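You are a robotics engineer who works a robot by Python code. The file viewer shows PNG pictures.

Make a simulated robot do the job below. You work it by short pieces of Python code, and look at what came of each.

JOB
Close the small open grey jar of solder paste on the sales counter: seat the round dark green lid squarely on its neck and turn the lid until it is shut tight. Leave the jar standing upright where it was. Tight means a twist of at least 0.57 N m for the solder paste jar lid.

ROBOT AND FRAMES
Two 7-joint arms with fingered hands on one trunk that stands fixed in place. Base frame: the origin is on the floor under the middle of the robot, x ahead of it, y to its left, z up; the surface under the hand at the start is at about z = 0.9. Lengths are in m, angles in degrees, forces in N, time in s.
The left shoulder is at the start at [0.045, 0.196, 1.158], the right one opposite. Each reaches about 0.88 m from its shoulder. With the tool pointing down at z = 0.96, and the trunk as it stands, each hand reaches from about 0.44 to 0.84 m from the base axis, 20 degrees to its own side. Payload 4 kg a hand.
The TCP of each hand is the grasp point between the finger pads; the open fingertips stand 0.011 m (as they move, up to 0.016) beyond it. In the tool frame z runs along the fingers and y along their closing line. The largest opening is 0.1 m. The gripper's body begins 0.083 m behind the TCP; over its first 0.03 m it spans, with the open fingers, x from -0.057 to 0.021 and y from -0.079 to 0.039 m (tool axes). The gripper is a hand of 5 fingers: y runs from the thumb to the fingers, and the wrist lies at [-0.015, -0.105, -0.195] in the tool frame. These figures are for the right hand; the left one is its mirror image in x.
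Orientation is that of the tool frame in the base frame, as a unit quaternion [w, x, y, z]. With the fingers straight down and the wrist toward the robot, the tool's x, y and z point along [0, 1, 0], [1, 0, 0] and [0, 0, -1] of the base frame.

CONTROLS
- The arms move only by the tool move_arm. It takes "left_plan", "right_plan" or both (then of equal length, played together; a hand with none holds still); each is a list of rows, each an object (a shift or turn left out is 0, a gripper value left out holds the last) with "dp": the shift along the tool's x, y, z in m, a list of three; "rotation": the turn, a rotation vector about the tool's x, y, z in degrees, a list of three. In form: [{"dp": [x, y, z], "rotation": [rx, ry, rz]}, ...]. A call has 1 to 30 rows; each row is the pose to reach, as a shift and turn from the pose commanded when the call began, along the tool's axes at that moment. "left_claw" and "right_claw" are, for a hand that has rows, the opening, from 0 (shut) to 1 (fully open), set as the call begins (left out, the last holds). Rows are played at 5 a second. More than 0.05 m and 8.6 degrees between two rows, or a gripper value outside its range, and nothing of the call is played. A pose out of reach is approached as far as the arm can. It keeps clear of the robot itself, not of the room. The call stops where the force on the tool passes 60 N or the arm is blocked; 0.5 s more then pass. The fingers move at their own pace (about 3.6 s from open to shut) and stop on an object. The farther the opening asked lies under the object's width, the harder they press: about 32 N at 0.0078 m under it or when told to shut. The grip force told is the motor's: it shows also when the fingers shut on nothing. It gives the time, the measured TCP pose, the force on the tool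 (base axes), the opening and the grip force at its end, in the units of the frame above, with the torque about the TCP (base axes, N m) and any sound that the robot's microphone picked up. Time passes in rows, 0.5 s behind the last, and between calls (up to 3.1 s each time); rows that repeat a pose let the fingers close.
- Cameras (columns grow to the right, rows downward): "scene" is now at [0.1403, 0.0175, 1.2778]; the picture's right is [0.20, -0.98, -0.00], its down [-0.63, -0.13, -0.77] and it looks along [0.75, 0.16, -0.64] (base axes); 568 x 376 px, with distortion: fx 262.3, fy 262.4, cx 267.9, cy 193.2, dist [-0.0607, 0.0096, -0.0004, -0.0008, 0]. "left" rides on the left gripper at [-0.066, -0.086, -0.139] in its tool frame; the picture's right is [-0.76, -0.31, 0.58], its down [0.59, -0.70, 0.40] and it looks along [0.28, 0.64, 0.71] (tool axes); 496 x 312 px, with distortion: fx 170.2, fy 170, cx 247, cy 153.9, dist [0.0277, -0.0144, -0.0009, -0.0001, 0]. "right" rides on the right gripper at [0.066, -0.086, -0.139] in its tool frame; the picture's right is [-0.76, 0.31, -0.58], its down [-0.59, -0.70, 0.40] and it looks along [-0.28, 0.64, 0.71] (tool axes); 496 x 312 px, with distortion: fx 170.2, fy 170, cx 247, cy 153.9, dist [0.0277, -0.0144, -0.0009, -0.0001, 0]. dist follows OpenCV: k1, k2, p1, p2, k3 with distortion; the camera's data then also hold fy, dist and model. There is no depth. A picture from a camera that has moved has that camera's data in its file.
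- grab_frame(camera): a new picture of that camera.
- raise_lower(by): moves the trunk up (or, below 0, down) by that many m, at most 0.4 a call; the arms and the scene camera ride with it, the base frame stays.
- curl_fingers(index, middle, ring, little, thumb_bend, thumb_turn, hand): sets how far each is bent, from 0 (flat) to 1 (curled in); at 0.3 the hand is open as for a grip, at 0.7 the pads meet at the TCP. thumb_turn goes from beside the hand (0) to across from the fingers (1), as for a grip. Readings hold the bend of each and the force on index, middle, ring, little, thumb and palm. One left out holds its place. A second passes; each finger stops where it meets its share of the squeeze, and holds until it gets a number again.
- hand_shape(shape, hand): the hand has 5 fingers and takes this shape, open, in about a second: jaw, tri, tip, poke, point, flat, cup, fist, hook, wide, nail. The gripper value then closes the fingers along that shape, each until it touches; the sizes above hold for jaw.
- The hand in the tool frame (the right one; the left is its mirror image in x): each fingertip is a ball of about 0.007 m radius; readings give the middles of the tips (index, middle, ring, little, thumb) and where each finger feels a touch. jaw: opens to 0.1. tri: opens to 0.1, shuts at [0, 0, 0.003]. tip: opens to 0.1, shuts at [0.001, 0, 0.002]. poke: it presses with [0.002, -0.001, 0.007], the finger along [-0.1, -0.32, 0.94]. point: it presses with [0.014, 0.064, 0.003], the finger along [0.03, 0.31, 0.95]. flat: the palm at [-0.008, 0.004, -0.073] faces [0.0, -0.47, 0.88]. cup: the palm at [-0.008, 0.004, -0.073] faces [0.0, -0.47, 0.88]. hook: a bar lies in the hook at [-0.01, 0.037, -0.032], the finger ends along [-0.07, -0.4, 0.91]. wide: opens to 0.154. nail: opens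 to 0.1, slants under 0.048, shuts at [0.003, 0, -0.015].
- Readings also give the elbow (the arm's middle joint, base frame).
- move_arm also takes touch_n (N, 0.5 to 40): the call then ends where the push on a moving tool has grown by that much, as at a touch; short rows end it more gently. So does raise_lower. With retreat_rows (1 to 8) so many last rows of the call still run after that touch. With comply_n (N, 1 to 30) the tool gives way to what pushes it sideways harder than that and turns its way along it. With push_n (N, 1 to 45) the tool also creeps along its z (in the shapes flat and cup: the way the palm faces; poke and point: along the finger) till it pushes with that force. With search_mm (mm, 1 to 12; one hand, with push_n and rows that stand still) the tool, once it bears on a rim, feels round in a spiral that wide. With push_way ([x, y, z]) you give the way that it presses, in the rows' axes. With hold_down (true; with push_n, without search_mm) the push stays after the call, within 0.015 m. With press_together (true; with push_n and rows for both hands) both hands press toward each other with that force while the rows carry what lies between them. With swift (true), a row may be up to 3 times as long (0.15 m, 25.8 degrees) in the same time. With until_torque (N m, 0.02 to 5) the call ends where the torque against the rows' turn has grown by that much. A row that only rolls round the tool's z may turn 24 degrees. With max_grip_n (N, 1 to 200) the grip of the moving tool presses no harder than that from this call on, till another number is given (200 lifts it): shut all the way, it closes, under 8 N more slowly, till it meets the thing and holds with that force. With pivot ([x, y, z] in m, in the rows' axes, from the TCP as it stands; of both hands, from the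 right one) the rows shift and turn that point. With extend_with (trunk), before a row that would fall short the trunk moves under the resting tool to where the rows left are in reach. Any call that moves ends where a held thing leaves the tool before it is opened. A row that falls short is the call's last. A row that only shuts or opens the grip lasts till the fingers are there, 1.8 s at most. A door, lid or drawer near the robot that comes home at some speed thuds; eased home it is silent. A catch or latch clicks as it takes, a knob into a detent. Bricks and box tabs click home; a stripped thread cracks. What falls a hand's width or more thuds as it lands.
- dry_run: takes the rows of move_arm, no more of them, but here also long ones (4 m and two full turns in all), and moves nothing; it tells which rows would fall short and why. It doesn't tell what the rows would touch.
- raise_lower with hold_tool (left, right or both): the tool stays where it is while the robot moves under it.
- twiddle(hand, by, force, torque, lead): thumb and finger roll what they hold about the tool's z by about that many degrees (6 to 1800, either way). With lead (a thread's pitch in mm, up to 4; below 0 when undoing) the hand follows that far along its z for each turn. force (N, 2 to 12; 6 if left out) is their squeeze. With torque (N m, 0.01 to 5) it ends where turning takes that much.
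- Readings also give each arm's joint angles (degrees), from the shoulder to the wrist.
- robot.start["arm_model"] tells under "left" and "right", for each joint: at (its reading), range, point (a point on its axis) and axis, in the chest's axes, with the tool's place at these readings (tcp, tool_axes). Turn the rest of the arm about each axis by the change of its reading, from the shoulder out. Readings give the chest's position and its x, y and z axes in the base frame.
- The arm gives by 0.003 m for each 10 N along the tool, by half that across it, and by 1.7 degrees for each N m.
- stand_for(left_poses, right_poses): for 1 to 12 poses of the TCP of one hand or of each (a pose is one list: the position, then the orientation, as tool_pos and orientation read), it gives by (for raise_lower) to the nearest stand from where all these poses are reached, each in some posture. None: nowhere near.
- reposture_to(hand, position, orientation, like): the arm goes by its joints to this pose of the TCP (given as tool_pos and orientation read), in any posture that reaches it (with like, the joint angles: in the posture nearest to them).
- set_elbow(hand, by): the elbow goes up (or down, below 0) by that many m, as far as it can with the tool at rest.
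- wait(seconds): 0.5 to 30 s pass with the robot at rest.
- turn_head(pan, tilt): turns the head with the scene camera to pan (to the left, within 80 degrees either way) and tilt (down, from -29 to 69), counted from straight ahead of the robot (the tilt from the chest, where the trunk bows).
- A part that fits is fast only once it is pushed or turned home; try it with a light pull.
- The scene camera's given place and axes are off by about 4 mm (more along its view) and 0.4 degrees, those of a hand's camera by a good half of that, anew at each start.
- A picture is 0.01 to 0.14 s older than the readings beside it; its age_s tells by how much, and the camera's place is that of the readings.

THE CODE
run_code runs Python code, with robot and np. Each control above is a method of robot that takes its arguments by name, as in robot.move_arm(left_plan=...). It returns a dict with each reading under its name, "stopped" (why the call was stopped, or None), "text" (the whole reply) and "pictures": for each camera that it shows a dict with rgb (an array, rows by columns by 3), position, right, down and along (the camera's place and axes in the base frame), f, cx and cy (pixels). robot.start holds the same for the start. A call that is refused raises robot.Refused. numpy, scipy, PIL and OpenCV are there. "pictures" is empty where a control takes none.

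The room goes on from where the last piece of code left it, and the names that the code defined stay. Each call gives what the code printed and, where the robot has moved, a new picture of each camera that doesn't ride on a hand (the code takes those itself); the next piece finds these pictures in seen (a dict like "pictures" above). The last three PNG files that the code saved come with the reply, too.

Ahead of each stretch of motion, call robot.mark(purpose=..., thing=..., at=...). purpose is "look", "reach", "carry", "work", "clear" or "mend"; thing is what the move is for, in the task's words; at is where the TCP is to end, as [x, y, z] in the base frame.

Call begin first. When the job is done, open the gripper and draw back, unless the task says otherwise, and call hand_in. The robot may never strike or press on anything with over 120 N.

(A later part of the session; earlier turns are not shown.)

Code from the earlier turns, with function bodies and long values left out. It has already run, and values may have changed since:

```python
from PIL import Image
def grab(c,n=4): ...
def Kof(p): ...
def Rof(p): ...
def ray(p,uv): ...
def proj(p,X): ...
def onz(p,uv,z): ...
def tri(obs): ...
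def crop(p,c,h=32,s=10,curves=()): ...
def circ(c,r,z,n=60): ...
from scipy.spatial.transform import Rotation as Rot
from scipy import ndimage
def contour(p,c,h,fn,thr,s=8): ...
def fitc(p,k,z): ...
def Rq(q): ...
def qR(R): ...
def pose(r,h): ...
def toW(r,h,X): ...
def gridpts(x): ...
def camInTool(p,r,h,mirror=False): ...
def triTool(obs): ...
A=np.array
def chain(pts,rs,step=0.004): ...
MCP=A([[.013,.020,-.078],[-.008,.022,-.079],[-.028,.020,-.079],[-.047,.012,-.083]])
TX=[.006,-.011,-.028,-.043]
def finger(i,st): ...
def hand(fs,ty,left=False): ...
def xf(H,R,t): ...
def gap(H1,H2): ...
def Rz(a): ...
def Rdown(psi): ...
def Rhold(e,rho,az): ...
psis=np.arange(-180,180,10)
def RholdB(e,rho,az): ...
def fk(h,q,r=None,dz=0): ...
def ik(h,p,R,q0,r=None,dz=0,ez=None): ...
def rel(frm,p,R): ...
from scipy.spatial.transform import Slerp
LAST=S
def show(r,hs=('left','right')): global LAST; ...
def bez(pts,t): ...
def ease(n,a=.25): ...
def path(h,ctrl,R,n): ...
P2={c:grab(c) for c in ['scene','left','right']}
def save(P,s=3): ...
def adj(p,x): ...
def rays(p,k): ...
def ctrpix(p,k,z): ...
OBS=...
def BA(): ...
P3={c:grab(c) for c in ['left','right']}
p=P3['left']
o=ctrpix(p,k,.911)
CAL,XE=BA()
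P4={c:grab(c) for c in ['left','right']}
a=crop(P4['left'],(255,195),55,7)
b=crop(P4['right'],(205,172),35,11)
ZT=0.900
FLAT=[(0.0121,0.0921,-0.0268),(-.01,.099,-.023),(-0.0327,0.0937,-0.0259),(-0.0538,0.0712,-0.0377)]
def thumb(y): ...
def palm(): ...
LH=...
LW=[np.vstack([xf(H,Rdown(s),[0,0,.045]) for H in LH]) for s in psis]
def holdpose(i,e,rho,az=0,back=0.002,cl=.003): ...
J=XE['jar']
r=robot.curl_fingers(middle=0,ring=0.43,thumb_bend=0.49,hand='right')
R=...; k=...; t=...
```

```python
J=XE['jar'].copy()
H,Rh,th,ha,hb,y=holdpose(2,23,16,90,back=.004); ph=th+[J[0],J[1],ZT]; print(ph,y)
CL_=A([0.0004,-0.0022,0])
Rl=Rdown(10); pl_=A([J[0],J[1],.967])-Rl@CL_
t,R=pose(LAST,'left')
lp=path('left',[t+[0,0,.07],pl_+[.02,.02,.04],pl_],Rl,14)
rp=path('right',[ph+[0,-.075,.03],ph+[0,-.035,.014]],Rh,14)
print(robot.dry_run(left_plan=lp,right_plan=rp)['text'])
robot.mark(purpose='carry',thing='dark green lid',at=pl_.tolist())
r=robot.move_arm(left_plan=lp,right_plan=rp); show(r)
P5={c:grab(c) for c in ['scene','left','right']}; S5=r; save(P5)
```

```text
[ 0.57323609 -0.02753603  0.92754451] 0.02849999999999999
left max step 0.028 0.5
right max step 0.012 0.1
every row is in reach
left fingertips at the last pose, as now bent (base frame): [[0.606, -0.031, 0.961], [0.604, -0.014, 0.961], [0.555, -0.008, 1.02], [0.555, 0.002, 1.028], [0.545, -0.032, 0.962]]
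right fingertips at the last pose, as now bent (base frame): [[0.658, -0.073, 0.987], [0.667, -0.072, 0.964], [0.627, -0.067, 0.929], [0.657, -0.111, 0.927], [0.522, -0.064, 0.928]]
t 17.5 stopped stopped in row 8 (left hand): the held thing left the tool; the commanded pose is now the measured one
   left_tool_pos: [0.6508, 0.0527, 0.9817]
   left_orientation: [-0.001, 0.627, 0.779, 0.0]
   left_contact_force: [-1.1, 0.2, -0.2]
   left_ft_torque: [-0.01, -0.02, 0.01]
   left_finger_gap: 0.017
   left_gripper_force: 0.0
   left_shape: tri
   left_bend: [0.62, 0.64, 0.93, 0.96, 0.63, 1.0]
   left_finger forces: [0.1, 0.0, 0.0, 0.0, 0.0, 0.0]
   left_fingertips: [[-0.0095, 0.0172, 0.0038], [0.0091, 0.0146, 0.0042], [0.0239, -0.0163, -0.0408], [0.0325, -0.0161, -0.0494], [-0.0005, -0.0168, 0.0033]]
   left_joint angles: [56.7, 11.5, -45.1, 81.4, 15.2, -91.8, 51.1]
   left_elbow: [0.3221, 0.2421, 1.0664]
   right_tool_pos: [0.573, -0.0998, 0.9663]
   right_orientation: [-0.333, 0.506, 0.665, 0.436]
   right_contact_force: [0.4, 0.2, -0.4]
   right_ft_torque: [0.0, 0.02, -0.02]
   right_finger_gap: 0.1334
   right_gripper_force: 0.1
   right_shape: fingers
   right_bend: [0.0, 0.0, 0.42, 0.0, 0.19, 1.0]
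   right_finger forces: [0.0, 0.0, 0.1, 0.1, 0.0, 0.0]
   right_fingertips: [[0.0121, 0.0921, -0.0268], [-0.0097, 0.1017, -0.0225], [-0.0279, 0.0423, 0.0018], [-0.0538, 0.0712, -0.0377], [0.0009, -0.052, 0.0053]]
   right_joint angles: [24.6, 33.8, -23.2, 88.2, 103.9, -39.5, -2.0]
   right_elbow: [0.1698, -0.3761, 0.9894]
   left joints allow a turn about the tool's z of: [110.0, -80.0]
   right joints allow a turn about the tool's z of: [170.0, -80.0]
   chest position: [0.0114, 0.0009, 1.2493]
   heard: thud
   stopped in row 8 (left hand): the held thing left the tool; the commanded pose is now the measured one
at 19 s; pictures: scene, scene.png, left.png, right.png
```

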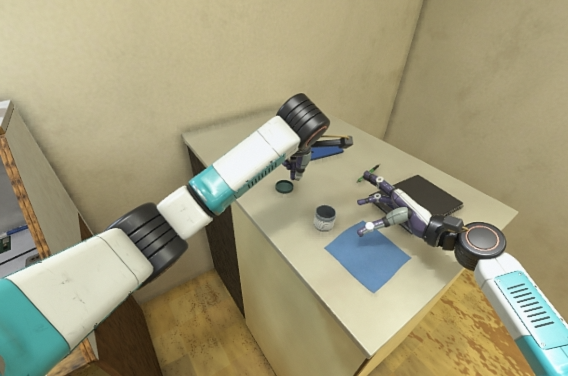

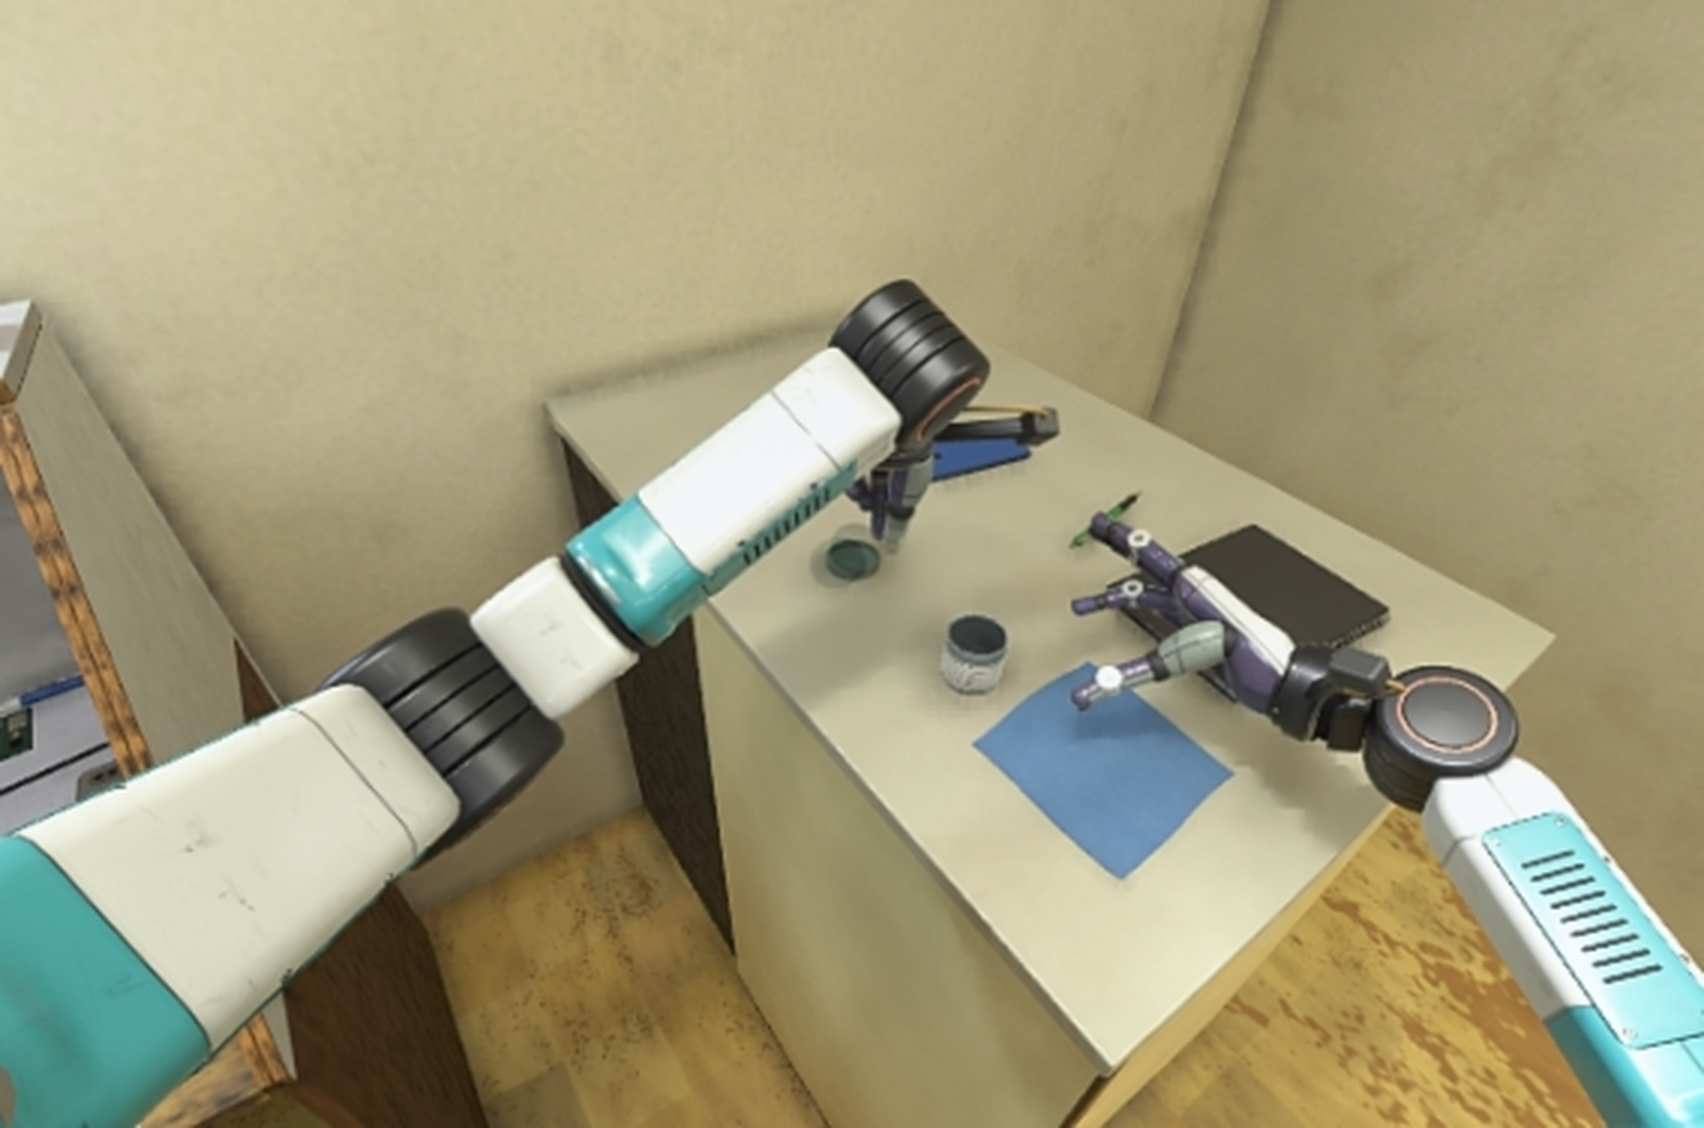

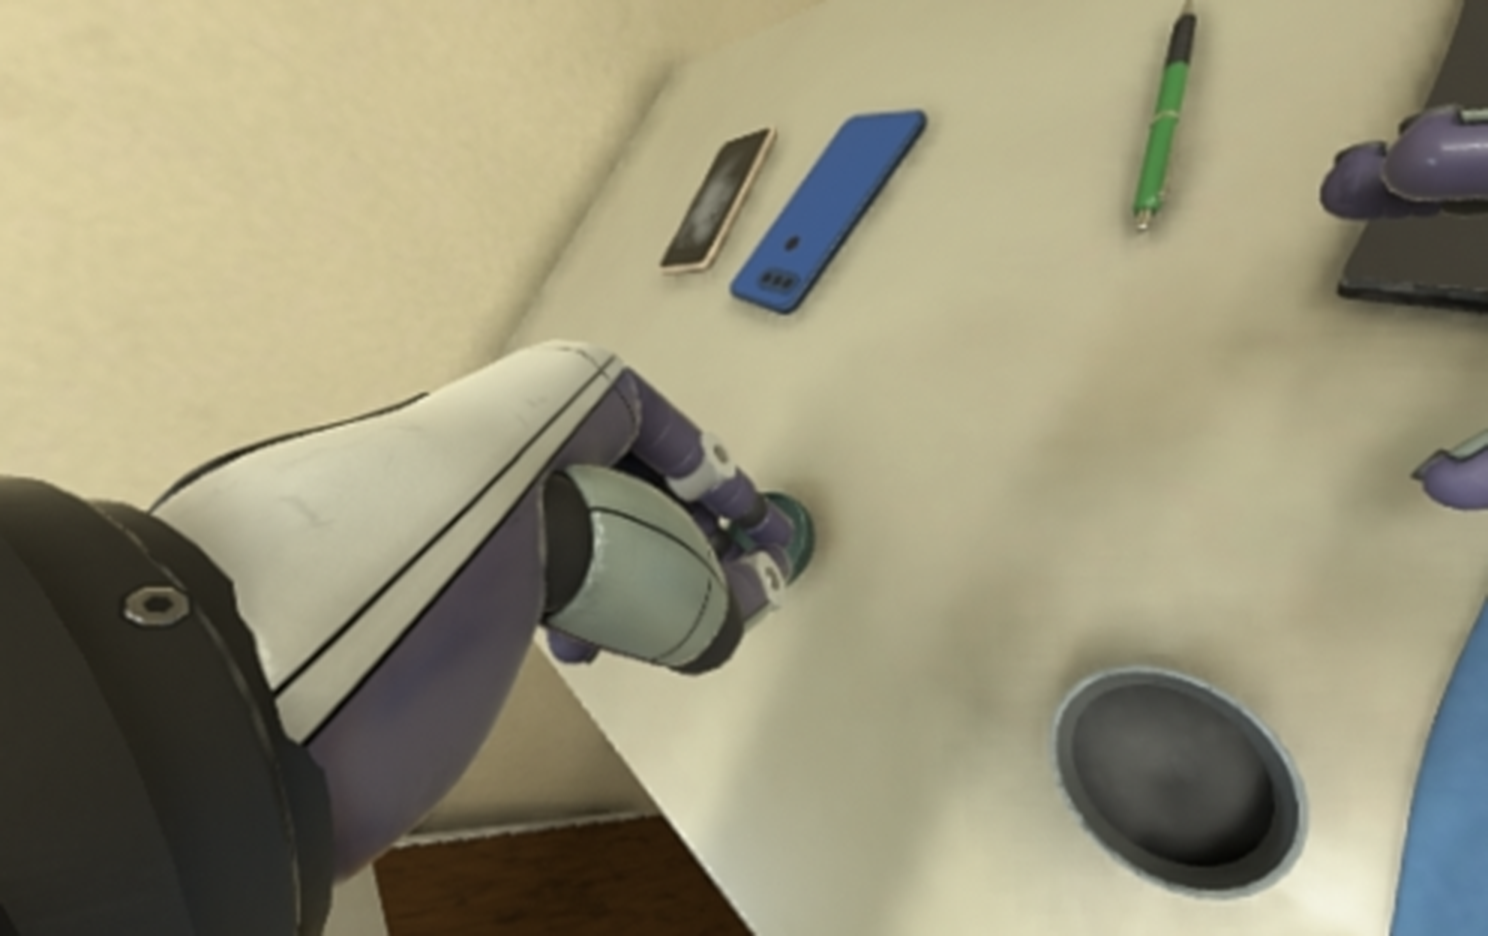

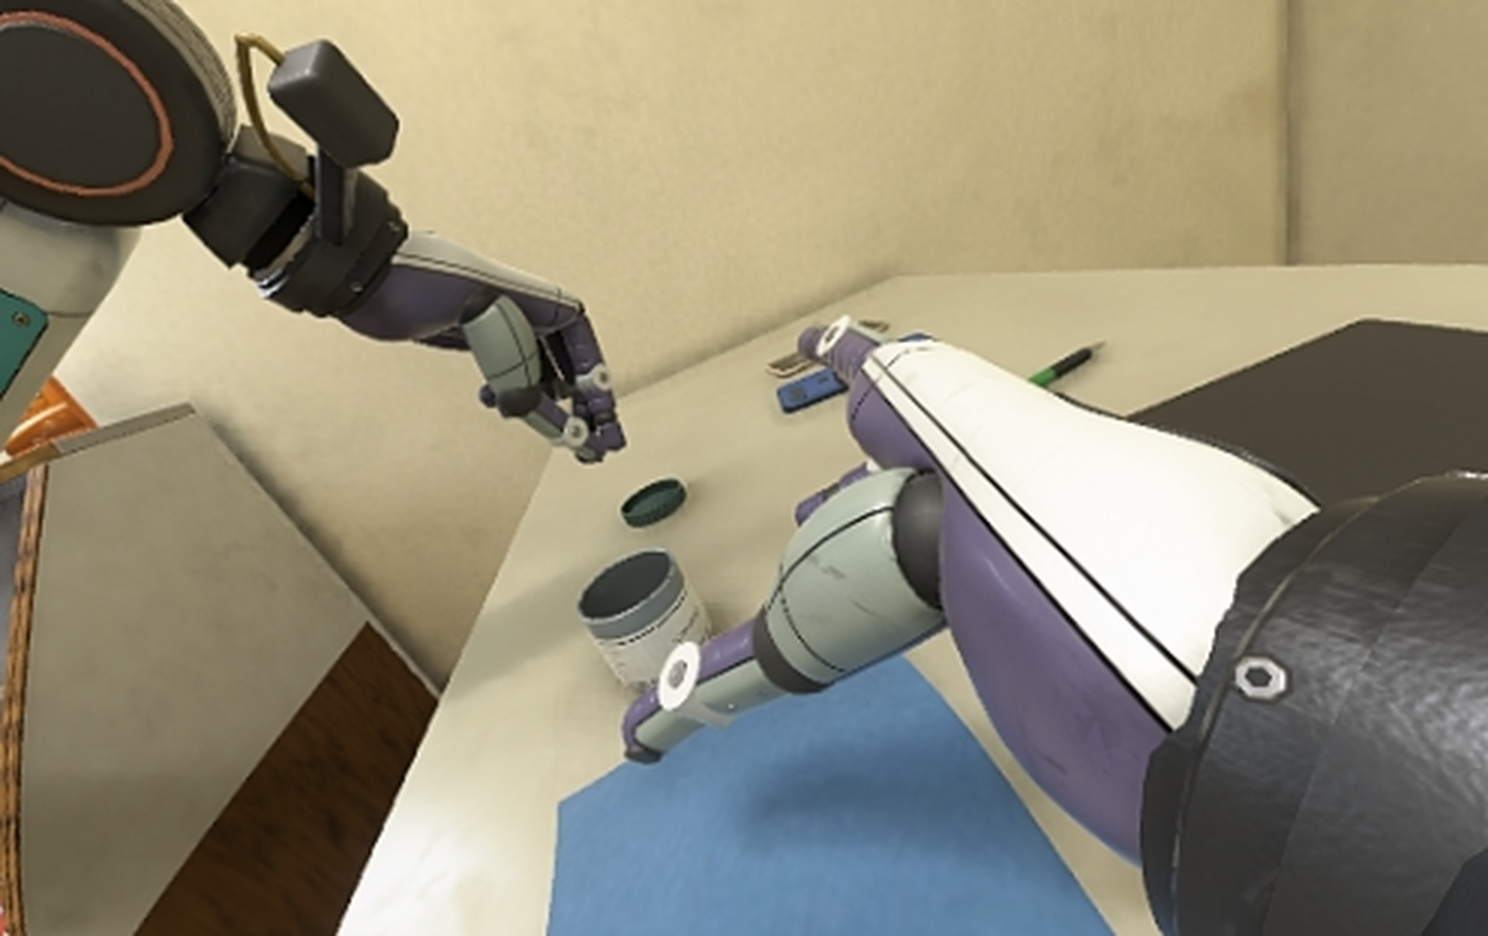

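```python
p=P5['left']; k=contour(p,(392,260),50,lambda a:-a.mean(2),-108); o=ctrpix(p,k,.943); print(o); OBS.append(('jar','left',p,o[0],.3))
p=P5['right']; k=contour(p,(208,195),30,lambda a:-a.mean(2),-88); o=ctrpix(p,k,.943); print(o); OBS.append(('jar','right',p,o[0],.3))
OBS+=[('dot','left',P5['left'],A([263.7,80.7]),.5),('c1','right',P5['right'],A([186.3,267.3]),.7)]
CAL,XE=BA(); L=XE['lid'];J=XE['jar']
pl=adj(P3['left'],CAL['left']);pr=adj(P2['right'],CAL['right'])
a=crop(pl,(258,190),32,14,curves=[(circ(L,.025,L[2],40),(255,0,0)),(circ(L,.025,L[2]-.011,40),(0,0,255))])
b=crop(pl,(258,190),32,14)
Image.fromarray(np.hstack([a,b])).save('a.png')
P6={c:grab(c,6) for c in ['scene','left','right']}
def gam(a): return (255*(a/255.)**.6).astype(np.uint8)
Image.fromarray(gam(np.hstack([crop(P6['scene'],(284,186),20,16),crop(P6['left'],(258,178),20,16),crop(P6['right'],(218,167),20,16)]))).save('b.png')
Image.fromarray(np.hstack([crop(P6['left'],(465,60),30,10),crop(P6['left'],(466,157),30,10),crop(P6['right'],(190,135),30,10)])).save('c.png')
```

```text
(array([388.00306833, 257.43630514]), np.float64(0.022541223638479303), np.float64(0.0001335220308519114))
(array([208.03517736, 193.83291972]), np.float64(0.021847370433012436), np.float64(0.00044727234563366565))
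res [-0.1 -0.  -0.2  0.2 -0.8  0.1  0.5  0.4  0.3 -0.2 -0.2  1.   0.1 -0.2  0.2 -0.  -0.7  0.   0.9  0.4  0.  -0.4 -0.7  0.8  0.3  0.3  1.9  2.9  1.3 -0.3  0.5 -1.9 -0.4 -0.1 -0.5 -0.9 -0.5  0.4  0.1
  0.1 -0.   0.2 -0.   1.5  0.2 -0.2  0.2 -0.   0.6 -0.5 -0.3  0.1 -1.  -1.6 -0.5 -1.1 -0.7  0.5 -0.2 -0.8 -0.6  0.5  0.3  0.9 -0.4  0.6 -0.2 -0.  -0.1 -0.5  1.   0.2 -0.2 -0.5  0.3  0.7 -0.8 -0.3
 -1.   1. ]
scene [ 1.3  3.5 -2.4] [ 0.25 -0.07 -0.02]
left [-0.4 -1.1  2.4] [ 0.04 -0.06 -0.11]
right [ 0.6  1.7 -2. ] [-0.07 -0.23  0.22]
lid [0.72   0.1263 0.9091] [0.0014 0.0012 0.0012]
jar [ 0.5773 -0.028   0.9427] [0.0015 0.0012 0.0011]
dot [0.9    0.0244 0.9069] [0.0023 0.0012 0.0017]
c1 [ 0.5049 -0.0334  0.8992] [0.0016 0.0014 0.0014]
at 19 s; pictures: a.png, b.png, c.png
```

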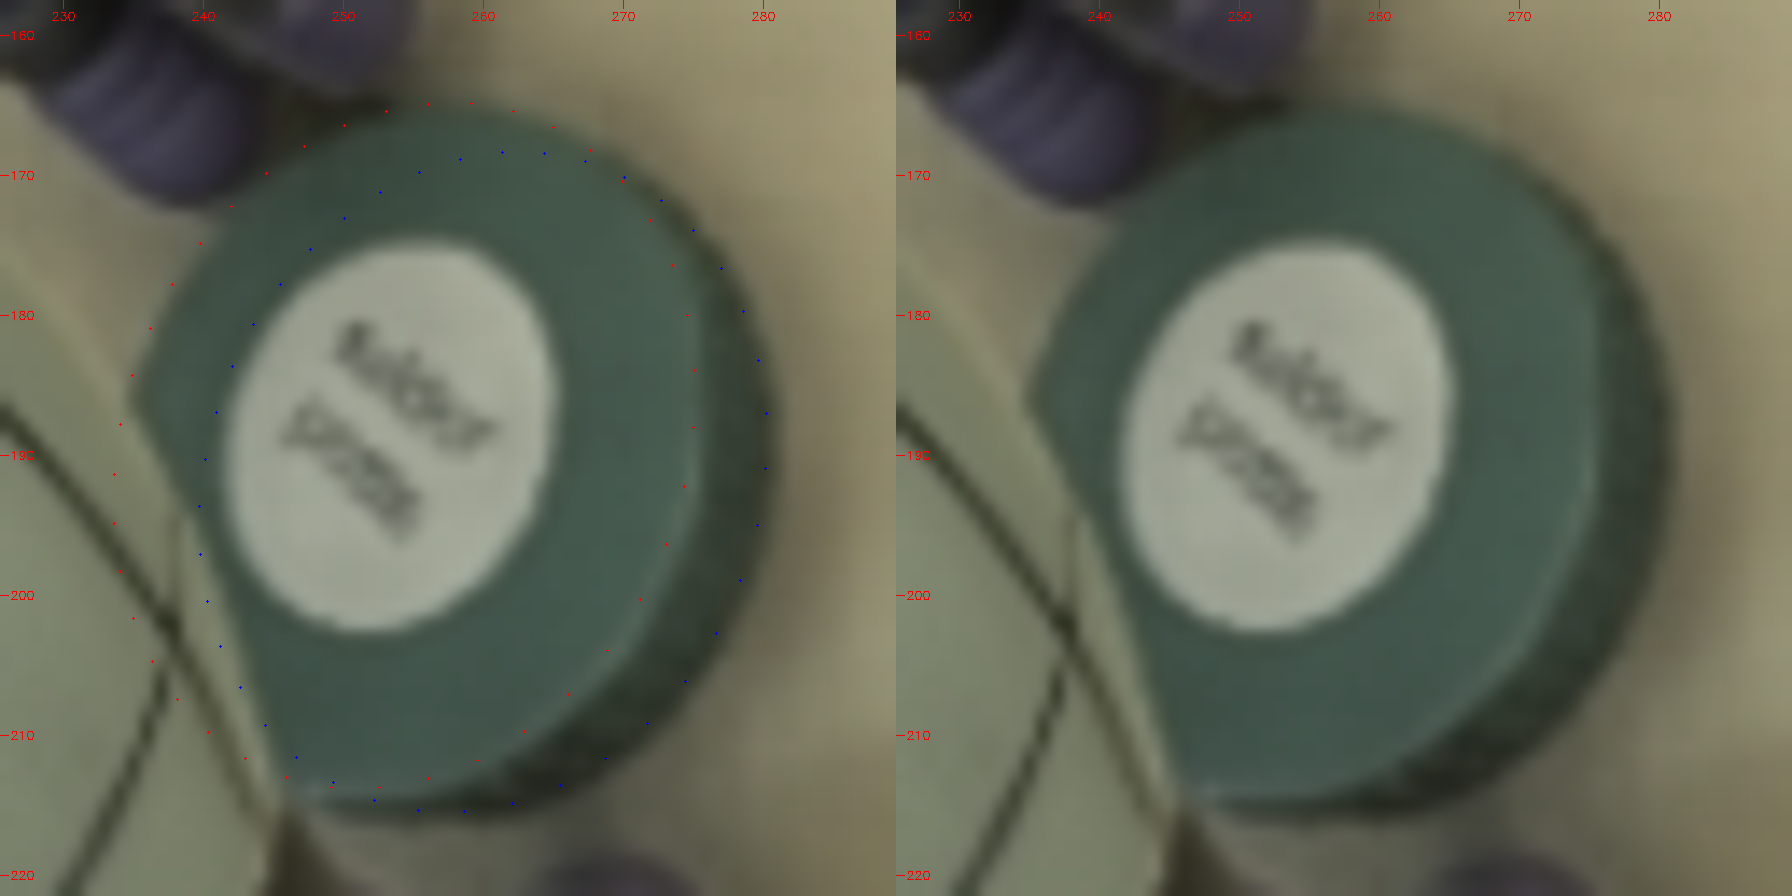

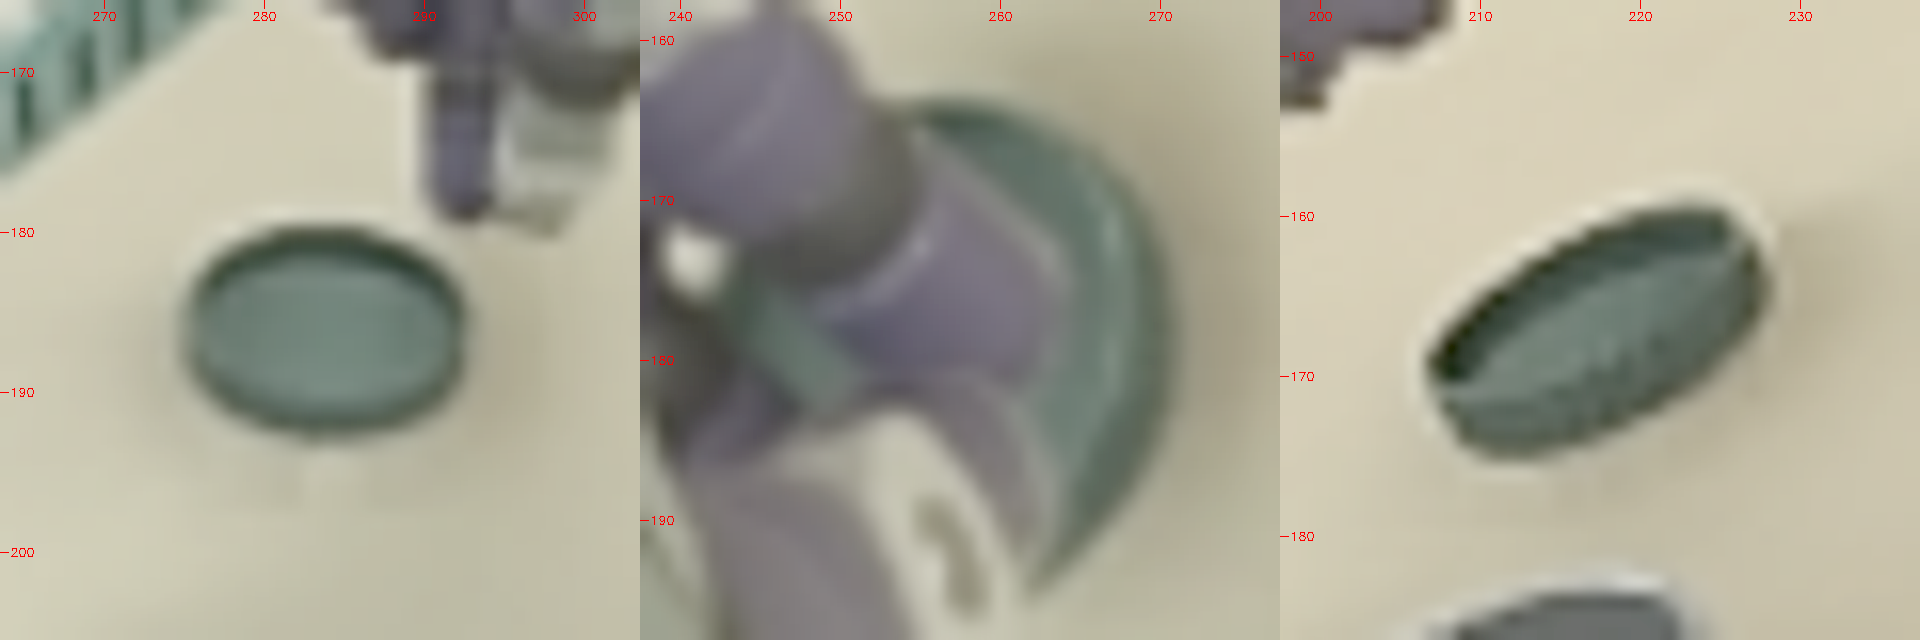

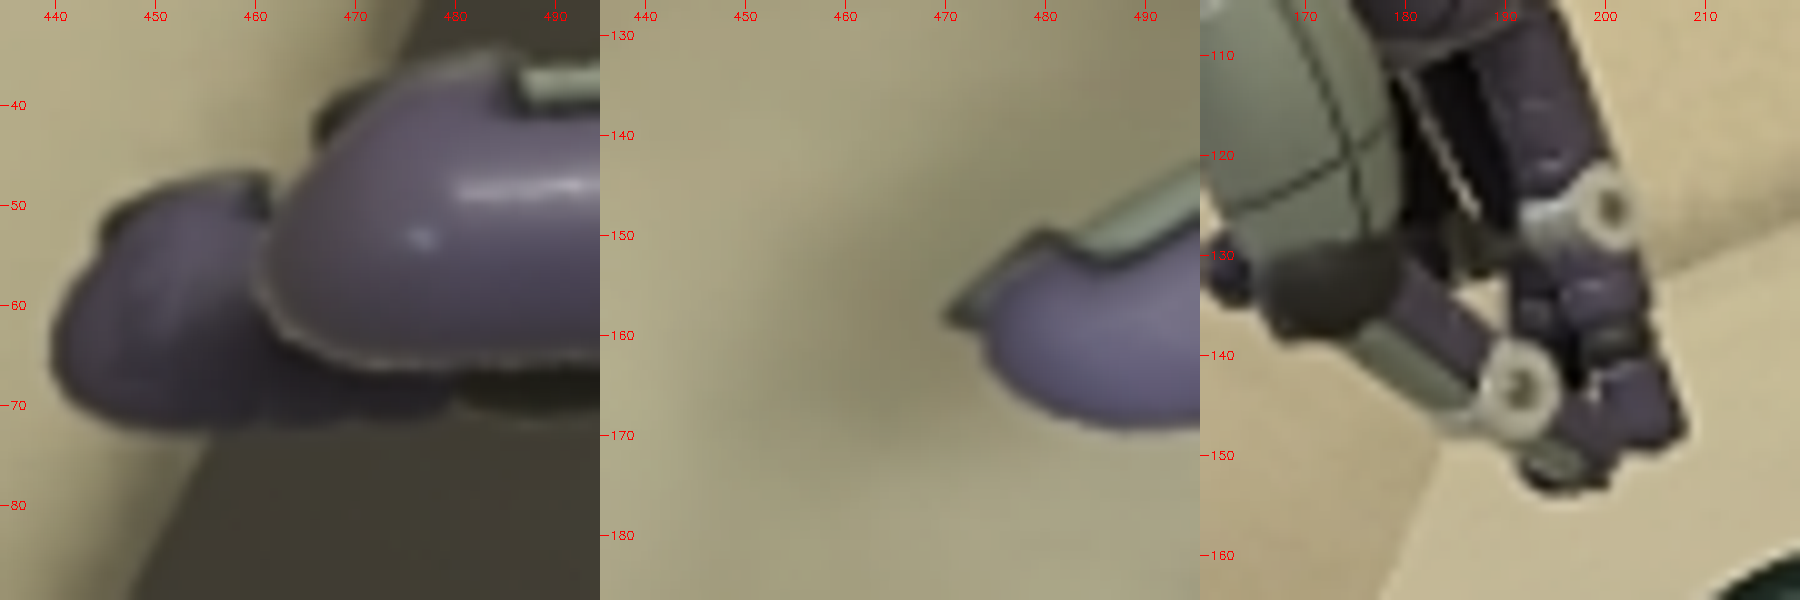

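```python
ps=adj(P6['scene'],CAL['scene']);pr=adj(P6['right'],CAL['right'])
L2,e=tri([(ps,(283.7,186.1)),(pr,(217.4,167.2))]); print(L2,e,onz(ps,(283.7,186.1),.9038))
def Rgive(az,up):
    z=Rz(az)@A([np.cos(np.radians(up)),0,np.sin(np.radians(up))]); y=Rz(az)@A([np.sin(np.radians(up)),0,-np.cos(np.radians(up))]); return np.c_[np.cross(y,z),y,z]
TRI=lambda y,left: hand([(.0085,y,.004),(-.0085,y,.004),'fist','fist'],-y-.001,left)
JARS=A([[J[0],J[1],z,.026] for z in (.91,.925,.935)])
for az,up,psi in [(-70,30,30),(-75,35,30),(-60,30,30)]:
    Rg=Rgive(az,up); pg=A([.675,.04,1.0]); Rr=Rhold(up,0,az+180); prr=pg+Rg[:,2]*.010
    q=A(LAST['left_joint angles']); sl=Slerp([0,1],Rot.from_matrix([Rdown(psi),Rg])); print('angle',np.degrees(Rot.from_matrix(Rdown(psi).T@Rg).magnitude()))
    for t in np.linspace(0,1,9):
        p=bez([[L2[0],L2[1],.925],[L2[0],L2[1],.98],pg],t); R=sl(t).as_matrix(); q,err,el=ik('left',p,R,q,LAST); H=xf(TRI(.03,True),R,p)
        print(round(t,2),q.round(),round(err,1),el.round(2),'low',(H[:,2]-H[:,3]).min().round(3),'jar',gap(H,JARS).round(3),'right',gap(H,xf(TRI(.04,False),Rr,prr+Rg[:,2]*.045)).round(3),'wrist',(p+R@[.015,-.105,-.195]).round(2))
    Hr=xf(TRI(.03,False),Rr,prr)
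    print('right',[np.round(x,2) for x in ik('right',prr,Rr,A(LAST['right_joint angles']),LAST)],gap(Hr,H).round(3),gap(Hr,JARS).round(3))
```

```text
[0.69962594 0.0882943  0.90338774] [array([-0.01,  0.05]), array([ 0.01, -0.06])] [0.69932892 0.08823512 0.9038    ]
angle 134.957975763778
0.0 [ 59.   6. -46.  60.   8. -85.  63.] 0.0 [0.33 0.21 1.08] low 0.914 jar 0.092 right 0.006 wrist [0.6  0.05 1.12]
0.12 [ 60.   6. -36.  57.  17. -86.  64.] 0.0 [0.33 0.22 1.09] low 0.919 jar 0.099 right 0.057 wrist [0.62 0.09 1.15]
0.25 [ 61.   6. -27.  54.  26. -87.  66.] 0.0 [0.34 0.22 1.09] low 0.924 jar 0.105 right 0.065 wrist [0.64 0.14 1.16]
0.38 [ 61.   6. -19.  50.  34. -88.  68.] 0.0 [0.34 0.23 1.09] low 0.929 jar 0.109 right 0.067 wrist [0.65 0.18 1.15]
0.5 [ 60.   6. -11.  48.  41. -88.  72.] 0.0 [0.33 0.23 1.09] low 0.935 jar 0.114 right 0.063 wrist [0.65 0.22 1.14]
0.62 [ 57.   6.  -3.  47.  49. -88.  76.] 0.0 [0.33 0.23 1.08] low 0.942 jar 0.119 right 0.056 wrist [0.64 0.24 1.11]
0.75 [ 53.   4.   5.  48.  55. -88.  82.] 0.0 [0.31 0.22 1.06] low 0.944 jar 0.106 right 0.052 wrist [0.63 0.26 1.07]
0.88 [ 48.   1.  12.  51.  62. -86.  88.] 0.0 [0.3  0.21 1.03] low 0.936 jar 0.088 right 0.051 wrist [0.61 0.26 1.03]
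1.0 [ 42.  -4.  19.  56.  67. -83.  94.] 0.0 [0.27 0.18 1.  ] low 0.929 jar 0.063 right 0.047 wrist [0.59 0.24 0.99]
right [array([ 59.79,  11.78, -37.59,  47.03,  95.36, -57.7 ,   3.35]), np.float64(0.0), array([ 0.33, -0.25,  1.09])] 0.016 0.073
angle 137.0211118177219
0.0 [ 59.   6. -46.  60.   8. -85.  63.] 0.0 [0.33 0.21 1.08] low 0.914 jar 0.092 right -0.002 wrist [0.6  0.05 1.12]
0.12 [ 61.   6. -36.  56.  18. -86.  63.] 0.0 [0.34 0.22 1.09] low 0.919 jar 0.1 right 0.05 wrist [0.62 0.09 1.15]
0.25 [ 62.   6. -27.  51.  27. -87.  63.] 0.0 [0.34 0.22 1.1 ] low 0.924 jar 0.106 right 0.066 wrist [0.64 0.14 1.16]
0.38 [ 63.   6. -18.  45.  36. -87.  64.] 0.0 [0.34 0.22 1.11] low 0.929 jar 0.11 right 0.068 wrist [0.66 0.19 1.15]
0.5 [ 63.   6. -10.  40.  44. -88.  66.] 0.0 [0.34 0.23 1.11] low 0.935 jar 0.115 right 0.064 wrist [0.66 0.22 1.13]
0.62 [ 62.   6.  -2.  36.  52. -88.  69.] 0.0 [0.34 0.23 1.1 ] low 0.942 jar 0.12 right 0.058 wrist [0.66 0.25 1.1 ]
0.75 [ 59.   5.   5.  35.  59. -88.  73.] 0.0 [0.33 0.23 1.09] low 0.94 jar 0.105 right 0.054 wrist [0.65 0.27 1.06]
0.88 [ 53.   2.  13.  38.  66. -88.  79.] 0.0 [0.32 0.22 1.06] low 0.931 jar 0.091 right 0.052 wrist [0.63 0.27 1.02]
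1.0 [ 47.  -2.  20.  42.  73. -86.  86.] 0.0 [0.29 0.19 1.03] low 0.916 jar 0.065 right 0.047 wrist [0.6  0.25 0.97]
right [array([ 57.66,  15.19, -40.66,  58.12,  85.83, -52.34,  15.81]), np.float64(0.0), array([ 0.32, -0.27,  1.08])] 0.016 0.073
angle 138.59037789072914
0.0 [ 59.   6. -46.  60.   8. -85.  63.] 0.0 [0.33 0.21 1.08] low 0.914 jar 0.092 right 0.011 wrist [0.6  0.05 1.12]
0.12 [ 59.   7. -36.  59.  16. -86.  65.] 0.0 [0.33 0.22 1.08] low 0.92 jar 0.099 right 0.053 wrist [0.62 0.09 1.14]
0.25 [ 59.   7. -27.  58.  25. -86.  69.] 0.0 [0.33 0.23 1.08] low 0.925 jar 0.105 right 0.061 wrist [0.63 0.14 1.15]
0.38 [ 57.   7. -18.  57.  33. -86.  73.] 0.0 [0.33 0.23 1.08] low 0.93 jar 0.108 right 0.064 wrist [0.63 0.18 1.15]
0.5 [ 54.   7. -10.  57.  40. -86.  78.] 0.0 [0.32 0.23 1.06] low 0.935 jar 0.113 right 0.06 wrist [0.63 0.21 1.13]
0.62 [ 50.   5.  -2.  59.  47. -85.  83.] 0.0 [0.31 0.23 1.04] low 0.942 jar 0.118 right 0.053 wrist [0.62 0.24 1.1 ]
0.75 [ 45.   2.   6.  61.  53. -83.  89.] 0.0 [0.29 0.21 1.02] low 0.943 jar 0.102 right 0.05 wrist [0.6  0.25 1.07]
0.88 [ 40.  -2.  13.  65.  58. -80.  95.] 0.0 [0.27 0.19 1.  ] low 0.935 jar 0.079 right 0.05 wrist [0.58 0.24 1.03]
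1.0 [ 35.  -9.  19.  68.  63. -75. 100.] 0.0 [0.24 0.16 0.98] low 0.929 jar 0.054 right 0.047 wrist [0.55 0.22 0.99]
right [array([ 74.16,   0.96, -35.14,  10.55, 102.14, -71.17, -21.5 ]), np.float64(1.62), array([ 0.37, -0.18,  1.17])] 0.016 0.076
at 19 s; pictures: none, as the robot has not moved
```

```python
robot.mark(purpose='mend',thing='dark green lid',at=[float(L2[0]),float(L2[1]),.911])
lp=path('left',[[L2[0],L2[1],.965],[L2[0],L2[1],.928]],Rdown(20),10)
r=robot.move_arm(left_plan=lp,left_claw=0.6); show(r,['left'])
P7={c:grab(c) for c in ['left','right']}; S7=r
pl=adj(P7['left'],CAL['left']);pr=adj(P7['right'],CAL['right'])
cv=[(circ(L2,.0253,.909,40),(255,0,0)),(circ(L2,.025,.898,40),(0,0,255)),(toW(r,'left',r['left_fingertips']),(255,255,0))]
Image.fromarray(gam(np.hstack([crop(pl,(260,190),45,10,cv),crop(pr,(212,156),25,18,cv)]))).save('a.png')
```

```text
left max step 0.014 1.0
t 21.3 stopped None
   left_tool_pos: [0.7007, 0.0873, 0.9263]
   left_orientation: [-0.001, 0.575, 0.818, 0.0]
   left_contact_force: [-0.6, 0.1, -0.1]
   left_ft_torque: [-0.04, 0.0, -0.03]
   left_finger_gap: 0.061
   left_gripper_force: 0.1
   left_shape: tri
   left_bend: [0.45, 0.46, 0.94, 0.96, 0.46, 1.0]
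   left_finger forces: [0.1, 0.0, 0.0, 0.0, 0.0, 0.0]
   left_fingertips: [[-0.0093, 0.037, 0.0038], [0.0085, 0.0369, 0.0042], [0.0238, -0.0169, -0.0406], [0.0325, -0.0161, -0.0494], [0.0005, -0.0378, 0.0028]]
   left_joint angles: [57.7, 8.8, -44.4, 63.7, 11.1, -80.7, 53.2]
   left_elbow: [0.3248, 0.2262, 1.0708]
   left joints allow a turn about the tool's z of: [90.0, -50.0]
   chest position: [0.0113, 0.0007, 1.2493]
at 21 s; pictures: scene, a.png
```

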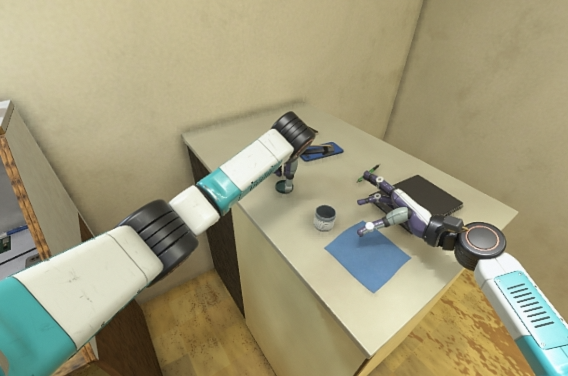

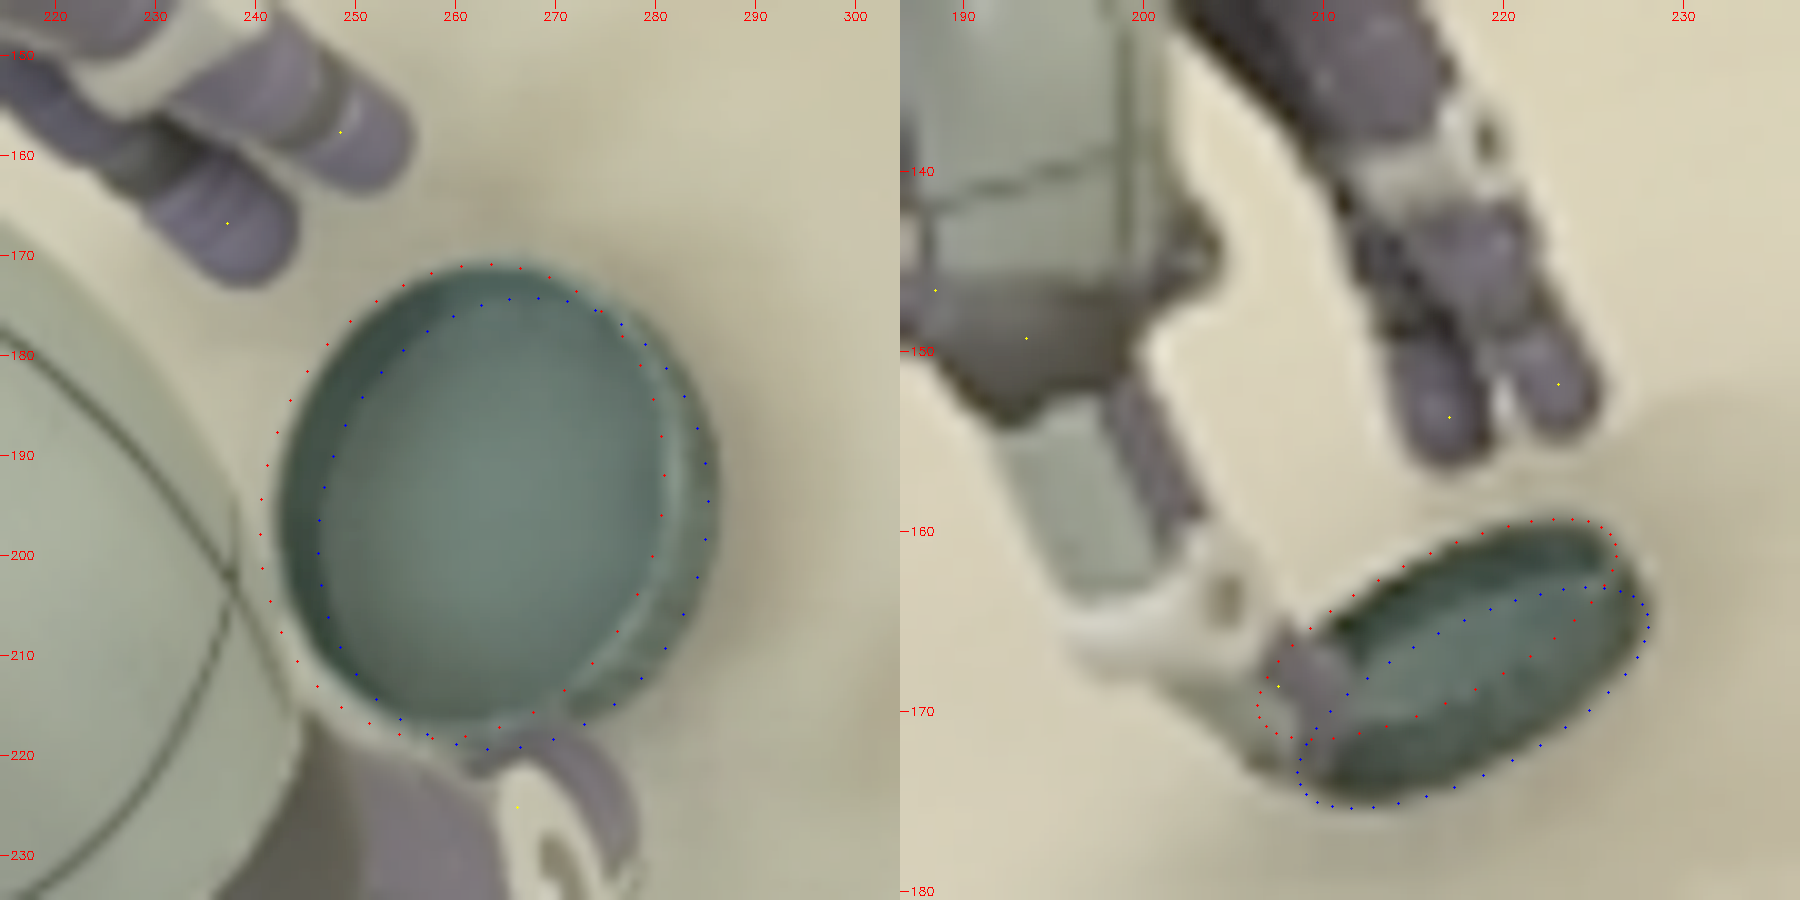

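```python
t,R=pose(LAST,'left')
c=onz(pl,proj(pl,[L2[0],L2[1],.909])[0]+[1.35,.2],.909); d=R.T@(c-t); print('lid in tool',d)
r=robot.move_arm(left_plan=[{'dp':[d[0]*min(1,(i+1)/2),d[1]*min(1,(i+1)/2),min(.006,.003*(i+1))]} for i in range(7)],push_n=5); show(r,['left'])
P8={c:grab(c) for c in ['left','right']}; S8=r
pl=adj(P8['left'],CAL['left']);pr=adj(P8['right'],CAL['right'])
cv=[(circ(c,.0253,.909,40),(255,0,0)),(toW(r,'left',r['left_fingertips']),(255,255,0))]
Image.fromarray(gam(np.hstack([crop(pl,(260,190),45,10,cv),crop(pr,(212,156),25,18,cv)]))).save('a.png')
```

```text
lid in tool [-0.00009057 -0.00174648  0.0173019 ]
t 23.0 stopped None
   left_tool_pos: [0.6982, 0.0862, 0.9118]
   left_orientation: [0.001, 0.574, 0.819, -0.001]
   left_contact_force: [0.3, 0.1, 4.1]
   left_mean force: [0.03, 0.21, 2.16]
   left_ft_torque: [-0.08, 0.1, -0.03]
   left_finger_gap: 0.0613
   left_gripper_force: 0.1
   left_shape: tri
   left_bend: [0.45, 0.46, 0.94, 0.96, 0.46, 1.0]
   left_finger forces: [0.0, 0.8, 0.0, 0.0, 4.0, 0.1]
   left_fingertips: [[-0.0093, 0.037, 0.0038], [0.0085, 0.0369, 0.0042], [0.0238, -0.0169, -0.0406], [0.0325, -0.0161, -0.0494], [0.0003, -0.0374, 0.0025]]
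   left_touch: [-, [0.0127, 0.0388, 0.0126], -, -, [-0.0046, -0.0408, 0.0118]]
   left_joint angles: [56.5, 8.5, -44.5, 62.9, 10.5, -79.1, 53.8]
   left_elbow: [0.3214, 0.2245, 1.0655]
   left joints allow a turn about the tool's z of: [90.0, -40.0]
   chest position: [0.0109, 0.0008, 1.2494]
at 23 s; pictures: scene, a.png
```

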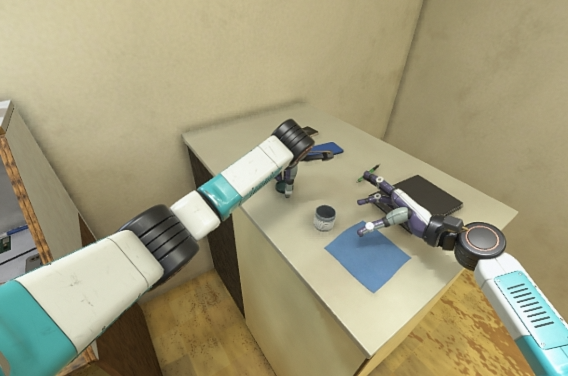

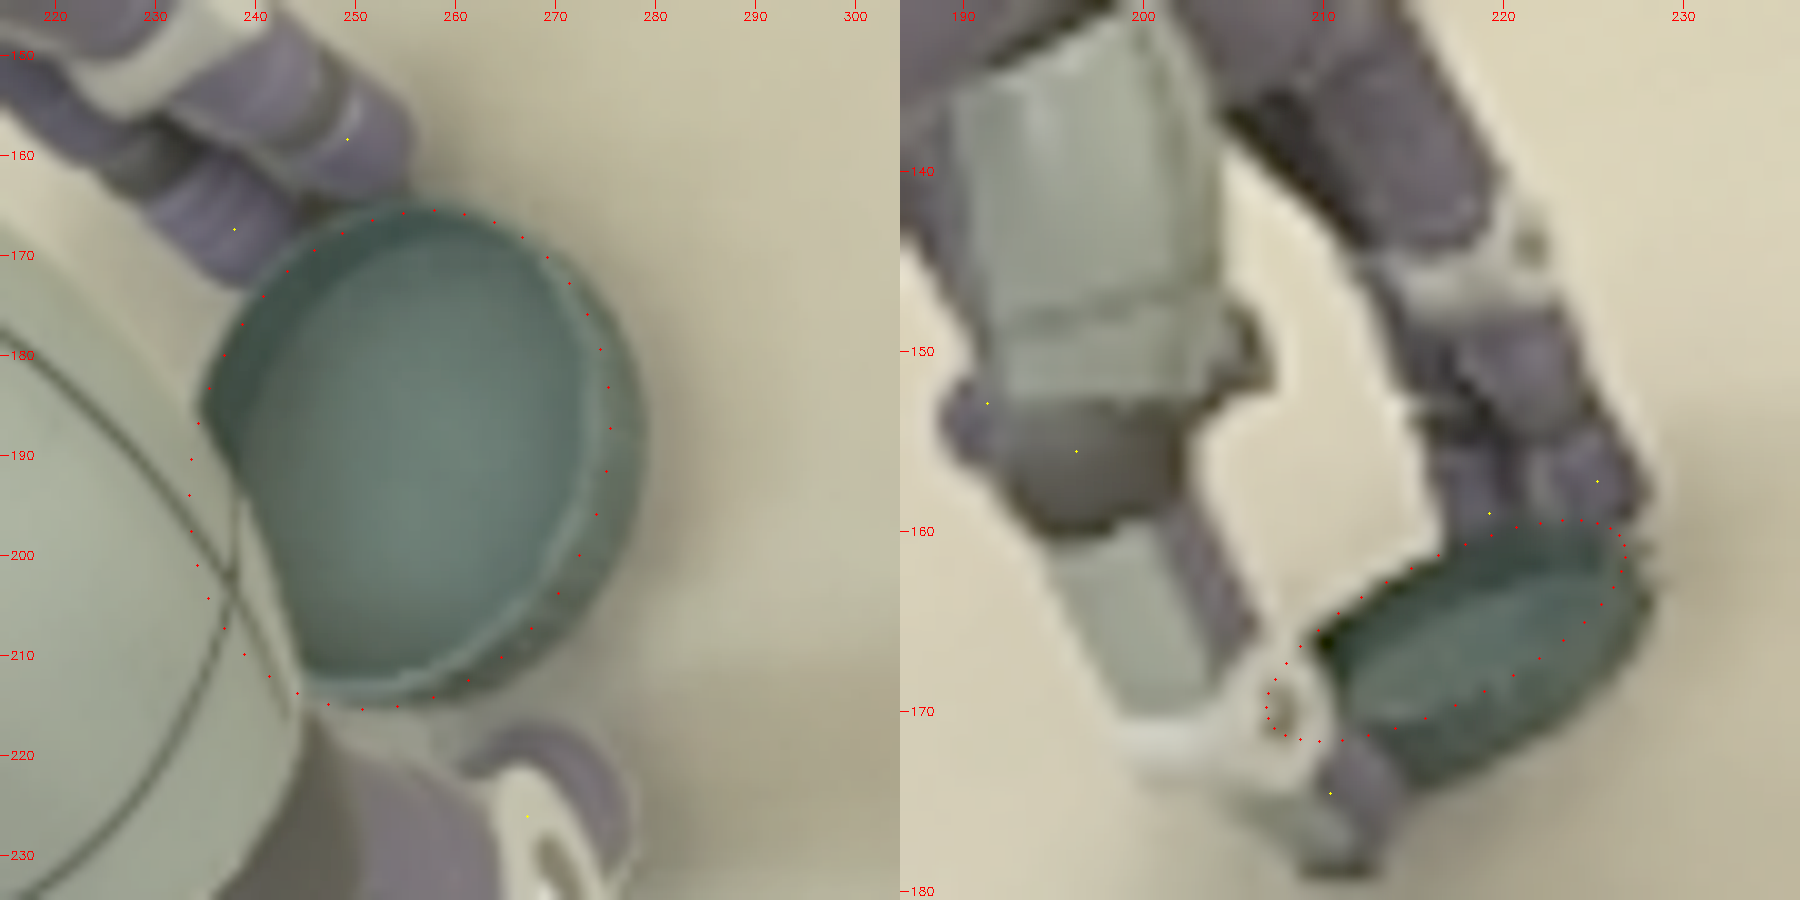

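```python
r=robot.move_arm(left_plan=[{'dp':[0,0,0]}]*5,left_claw=0.0,max_grip_n=5,push_n=3); show(r,['left'])
P9={c:grab(c) for c in ['left','right']}; S9=r
r=robot.move_arm(left_plan=[{'dp':[0,0,-z]} for z in (.002,.005,.008)]); show(r,['left'])
P10={c:grab(c) for c in ['left','right']}; S10=r
Image.fromarray(gam(np.hstack([crop(P9['left'],(257,190),35,12),crop(P10['left'],(257,190),35,12)]))).save('a.png')
Image.fromarray(gam(np.hstack([crop(P9['right'],(212,160),22,18),crop(P10['right'],(212,160),22,18)]))).save('b.png')
```

```text
t 25.4 stopped None
   left_tool_pos: [0.6983, 0.086, 0.9118]
   left_orientation: [0.001, 0.574, 0.819, 0.0]
   left_contact_force: [-0.8, -0.9, 1.9]
   left_mean force: [-0.65, -0.15, 2.97]
   left_ft_torque: [-0.03, 0.04, 0.02]
   left_finger_gap: 0.0528
   left_gripper_force: 4.9
   left_shape: tri
   left_bend: [0.47, 0.52, 1.0, 1.0, 0.5, 1.0]
   left_finger forces: [0.0, 3.8, 0.0, 0.0, 5.5, 0.0]
   left_fingertips: [[-0.0093, 0.0354, 0.004], [0.0085, 0.0293, 0.0042], [0.0222, -0.0197, -0.0513], [0.0324, -0.0172, -0.0597], [-0.0005, -0.033, 0.0038]]
   left_touch: [-, [0.0092, 0.0247, 0.0052], -, -, [-0.0021, -0.0303, 0.006]]
   left_joint angles: [56.6, 8.5, -44.5, 62.9, 10.4, -79.2, 53.9]
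   left_elbow: [0.3214, 0.2245, 1.0655]
   left joints allow a turn about the tool's z of: [90.0, -40.0]
   chest position: [0.0109, 0.0007, 1.2493]
t 26.3 stopped None
   left_tool_pos: [0.698, 0.088, 0.9177]
   left_orientation: [0.0, 0.573, 0.819, 0.001]
   left_contact_force: [0.4, -0.6, -0.3]
   left_ft_torque: [0.0, 0.03, 0.06]
   left_finger_gap: 0.0528
   left_gripper_force: 4.7
   left_shape: tri
   left_bend: [0.47, 0.52, 1.0, 1.0, 0.5, 1.0]
   left_finger forces: [0.0, 3.5, 0.0, 0.0, 3.6, 0.0]
   left_fingertips: [[-0.0093, 0.0354, 0.004], [0.0091, 0.0298, 0.0037], [0.0233, -0.0194, -0.0533], [0.0329, -0.0168, -0.0609], [-0.0005, -0.033, 0.0038]]
   left_touch: [-, [0.0085, 0.0241, 0.0038], -, -, [0.0012, -0.0265, 0.003]]
   left_joint angles: [56.8, 8.7, -44.3, 63.6, 10.5, -80.0, 53.7]
   left_elbow: [0.3214, 0.2298, 1.0687]
   left joints allow a turn about the tool's z of: [90.0, -50.0]
   chest position: [0.0113, 0.0008, 1.2493]
at 26 s; pictures: scene, a.png, b.png
```

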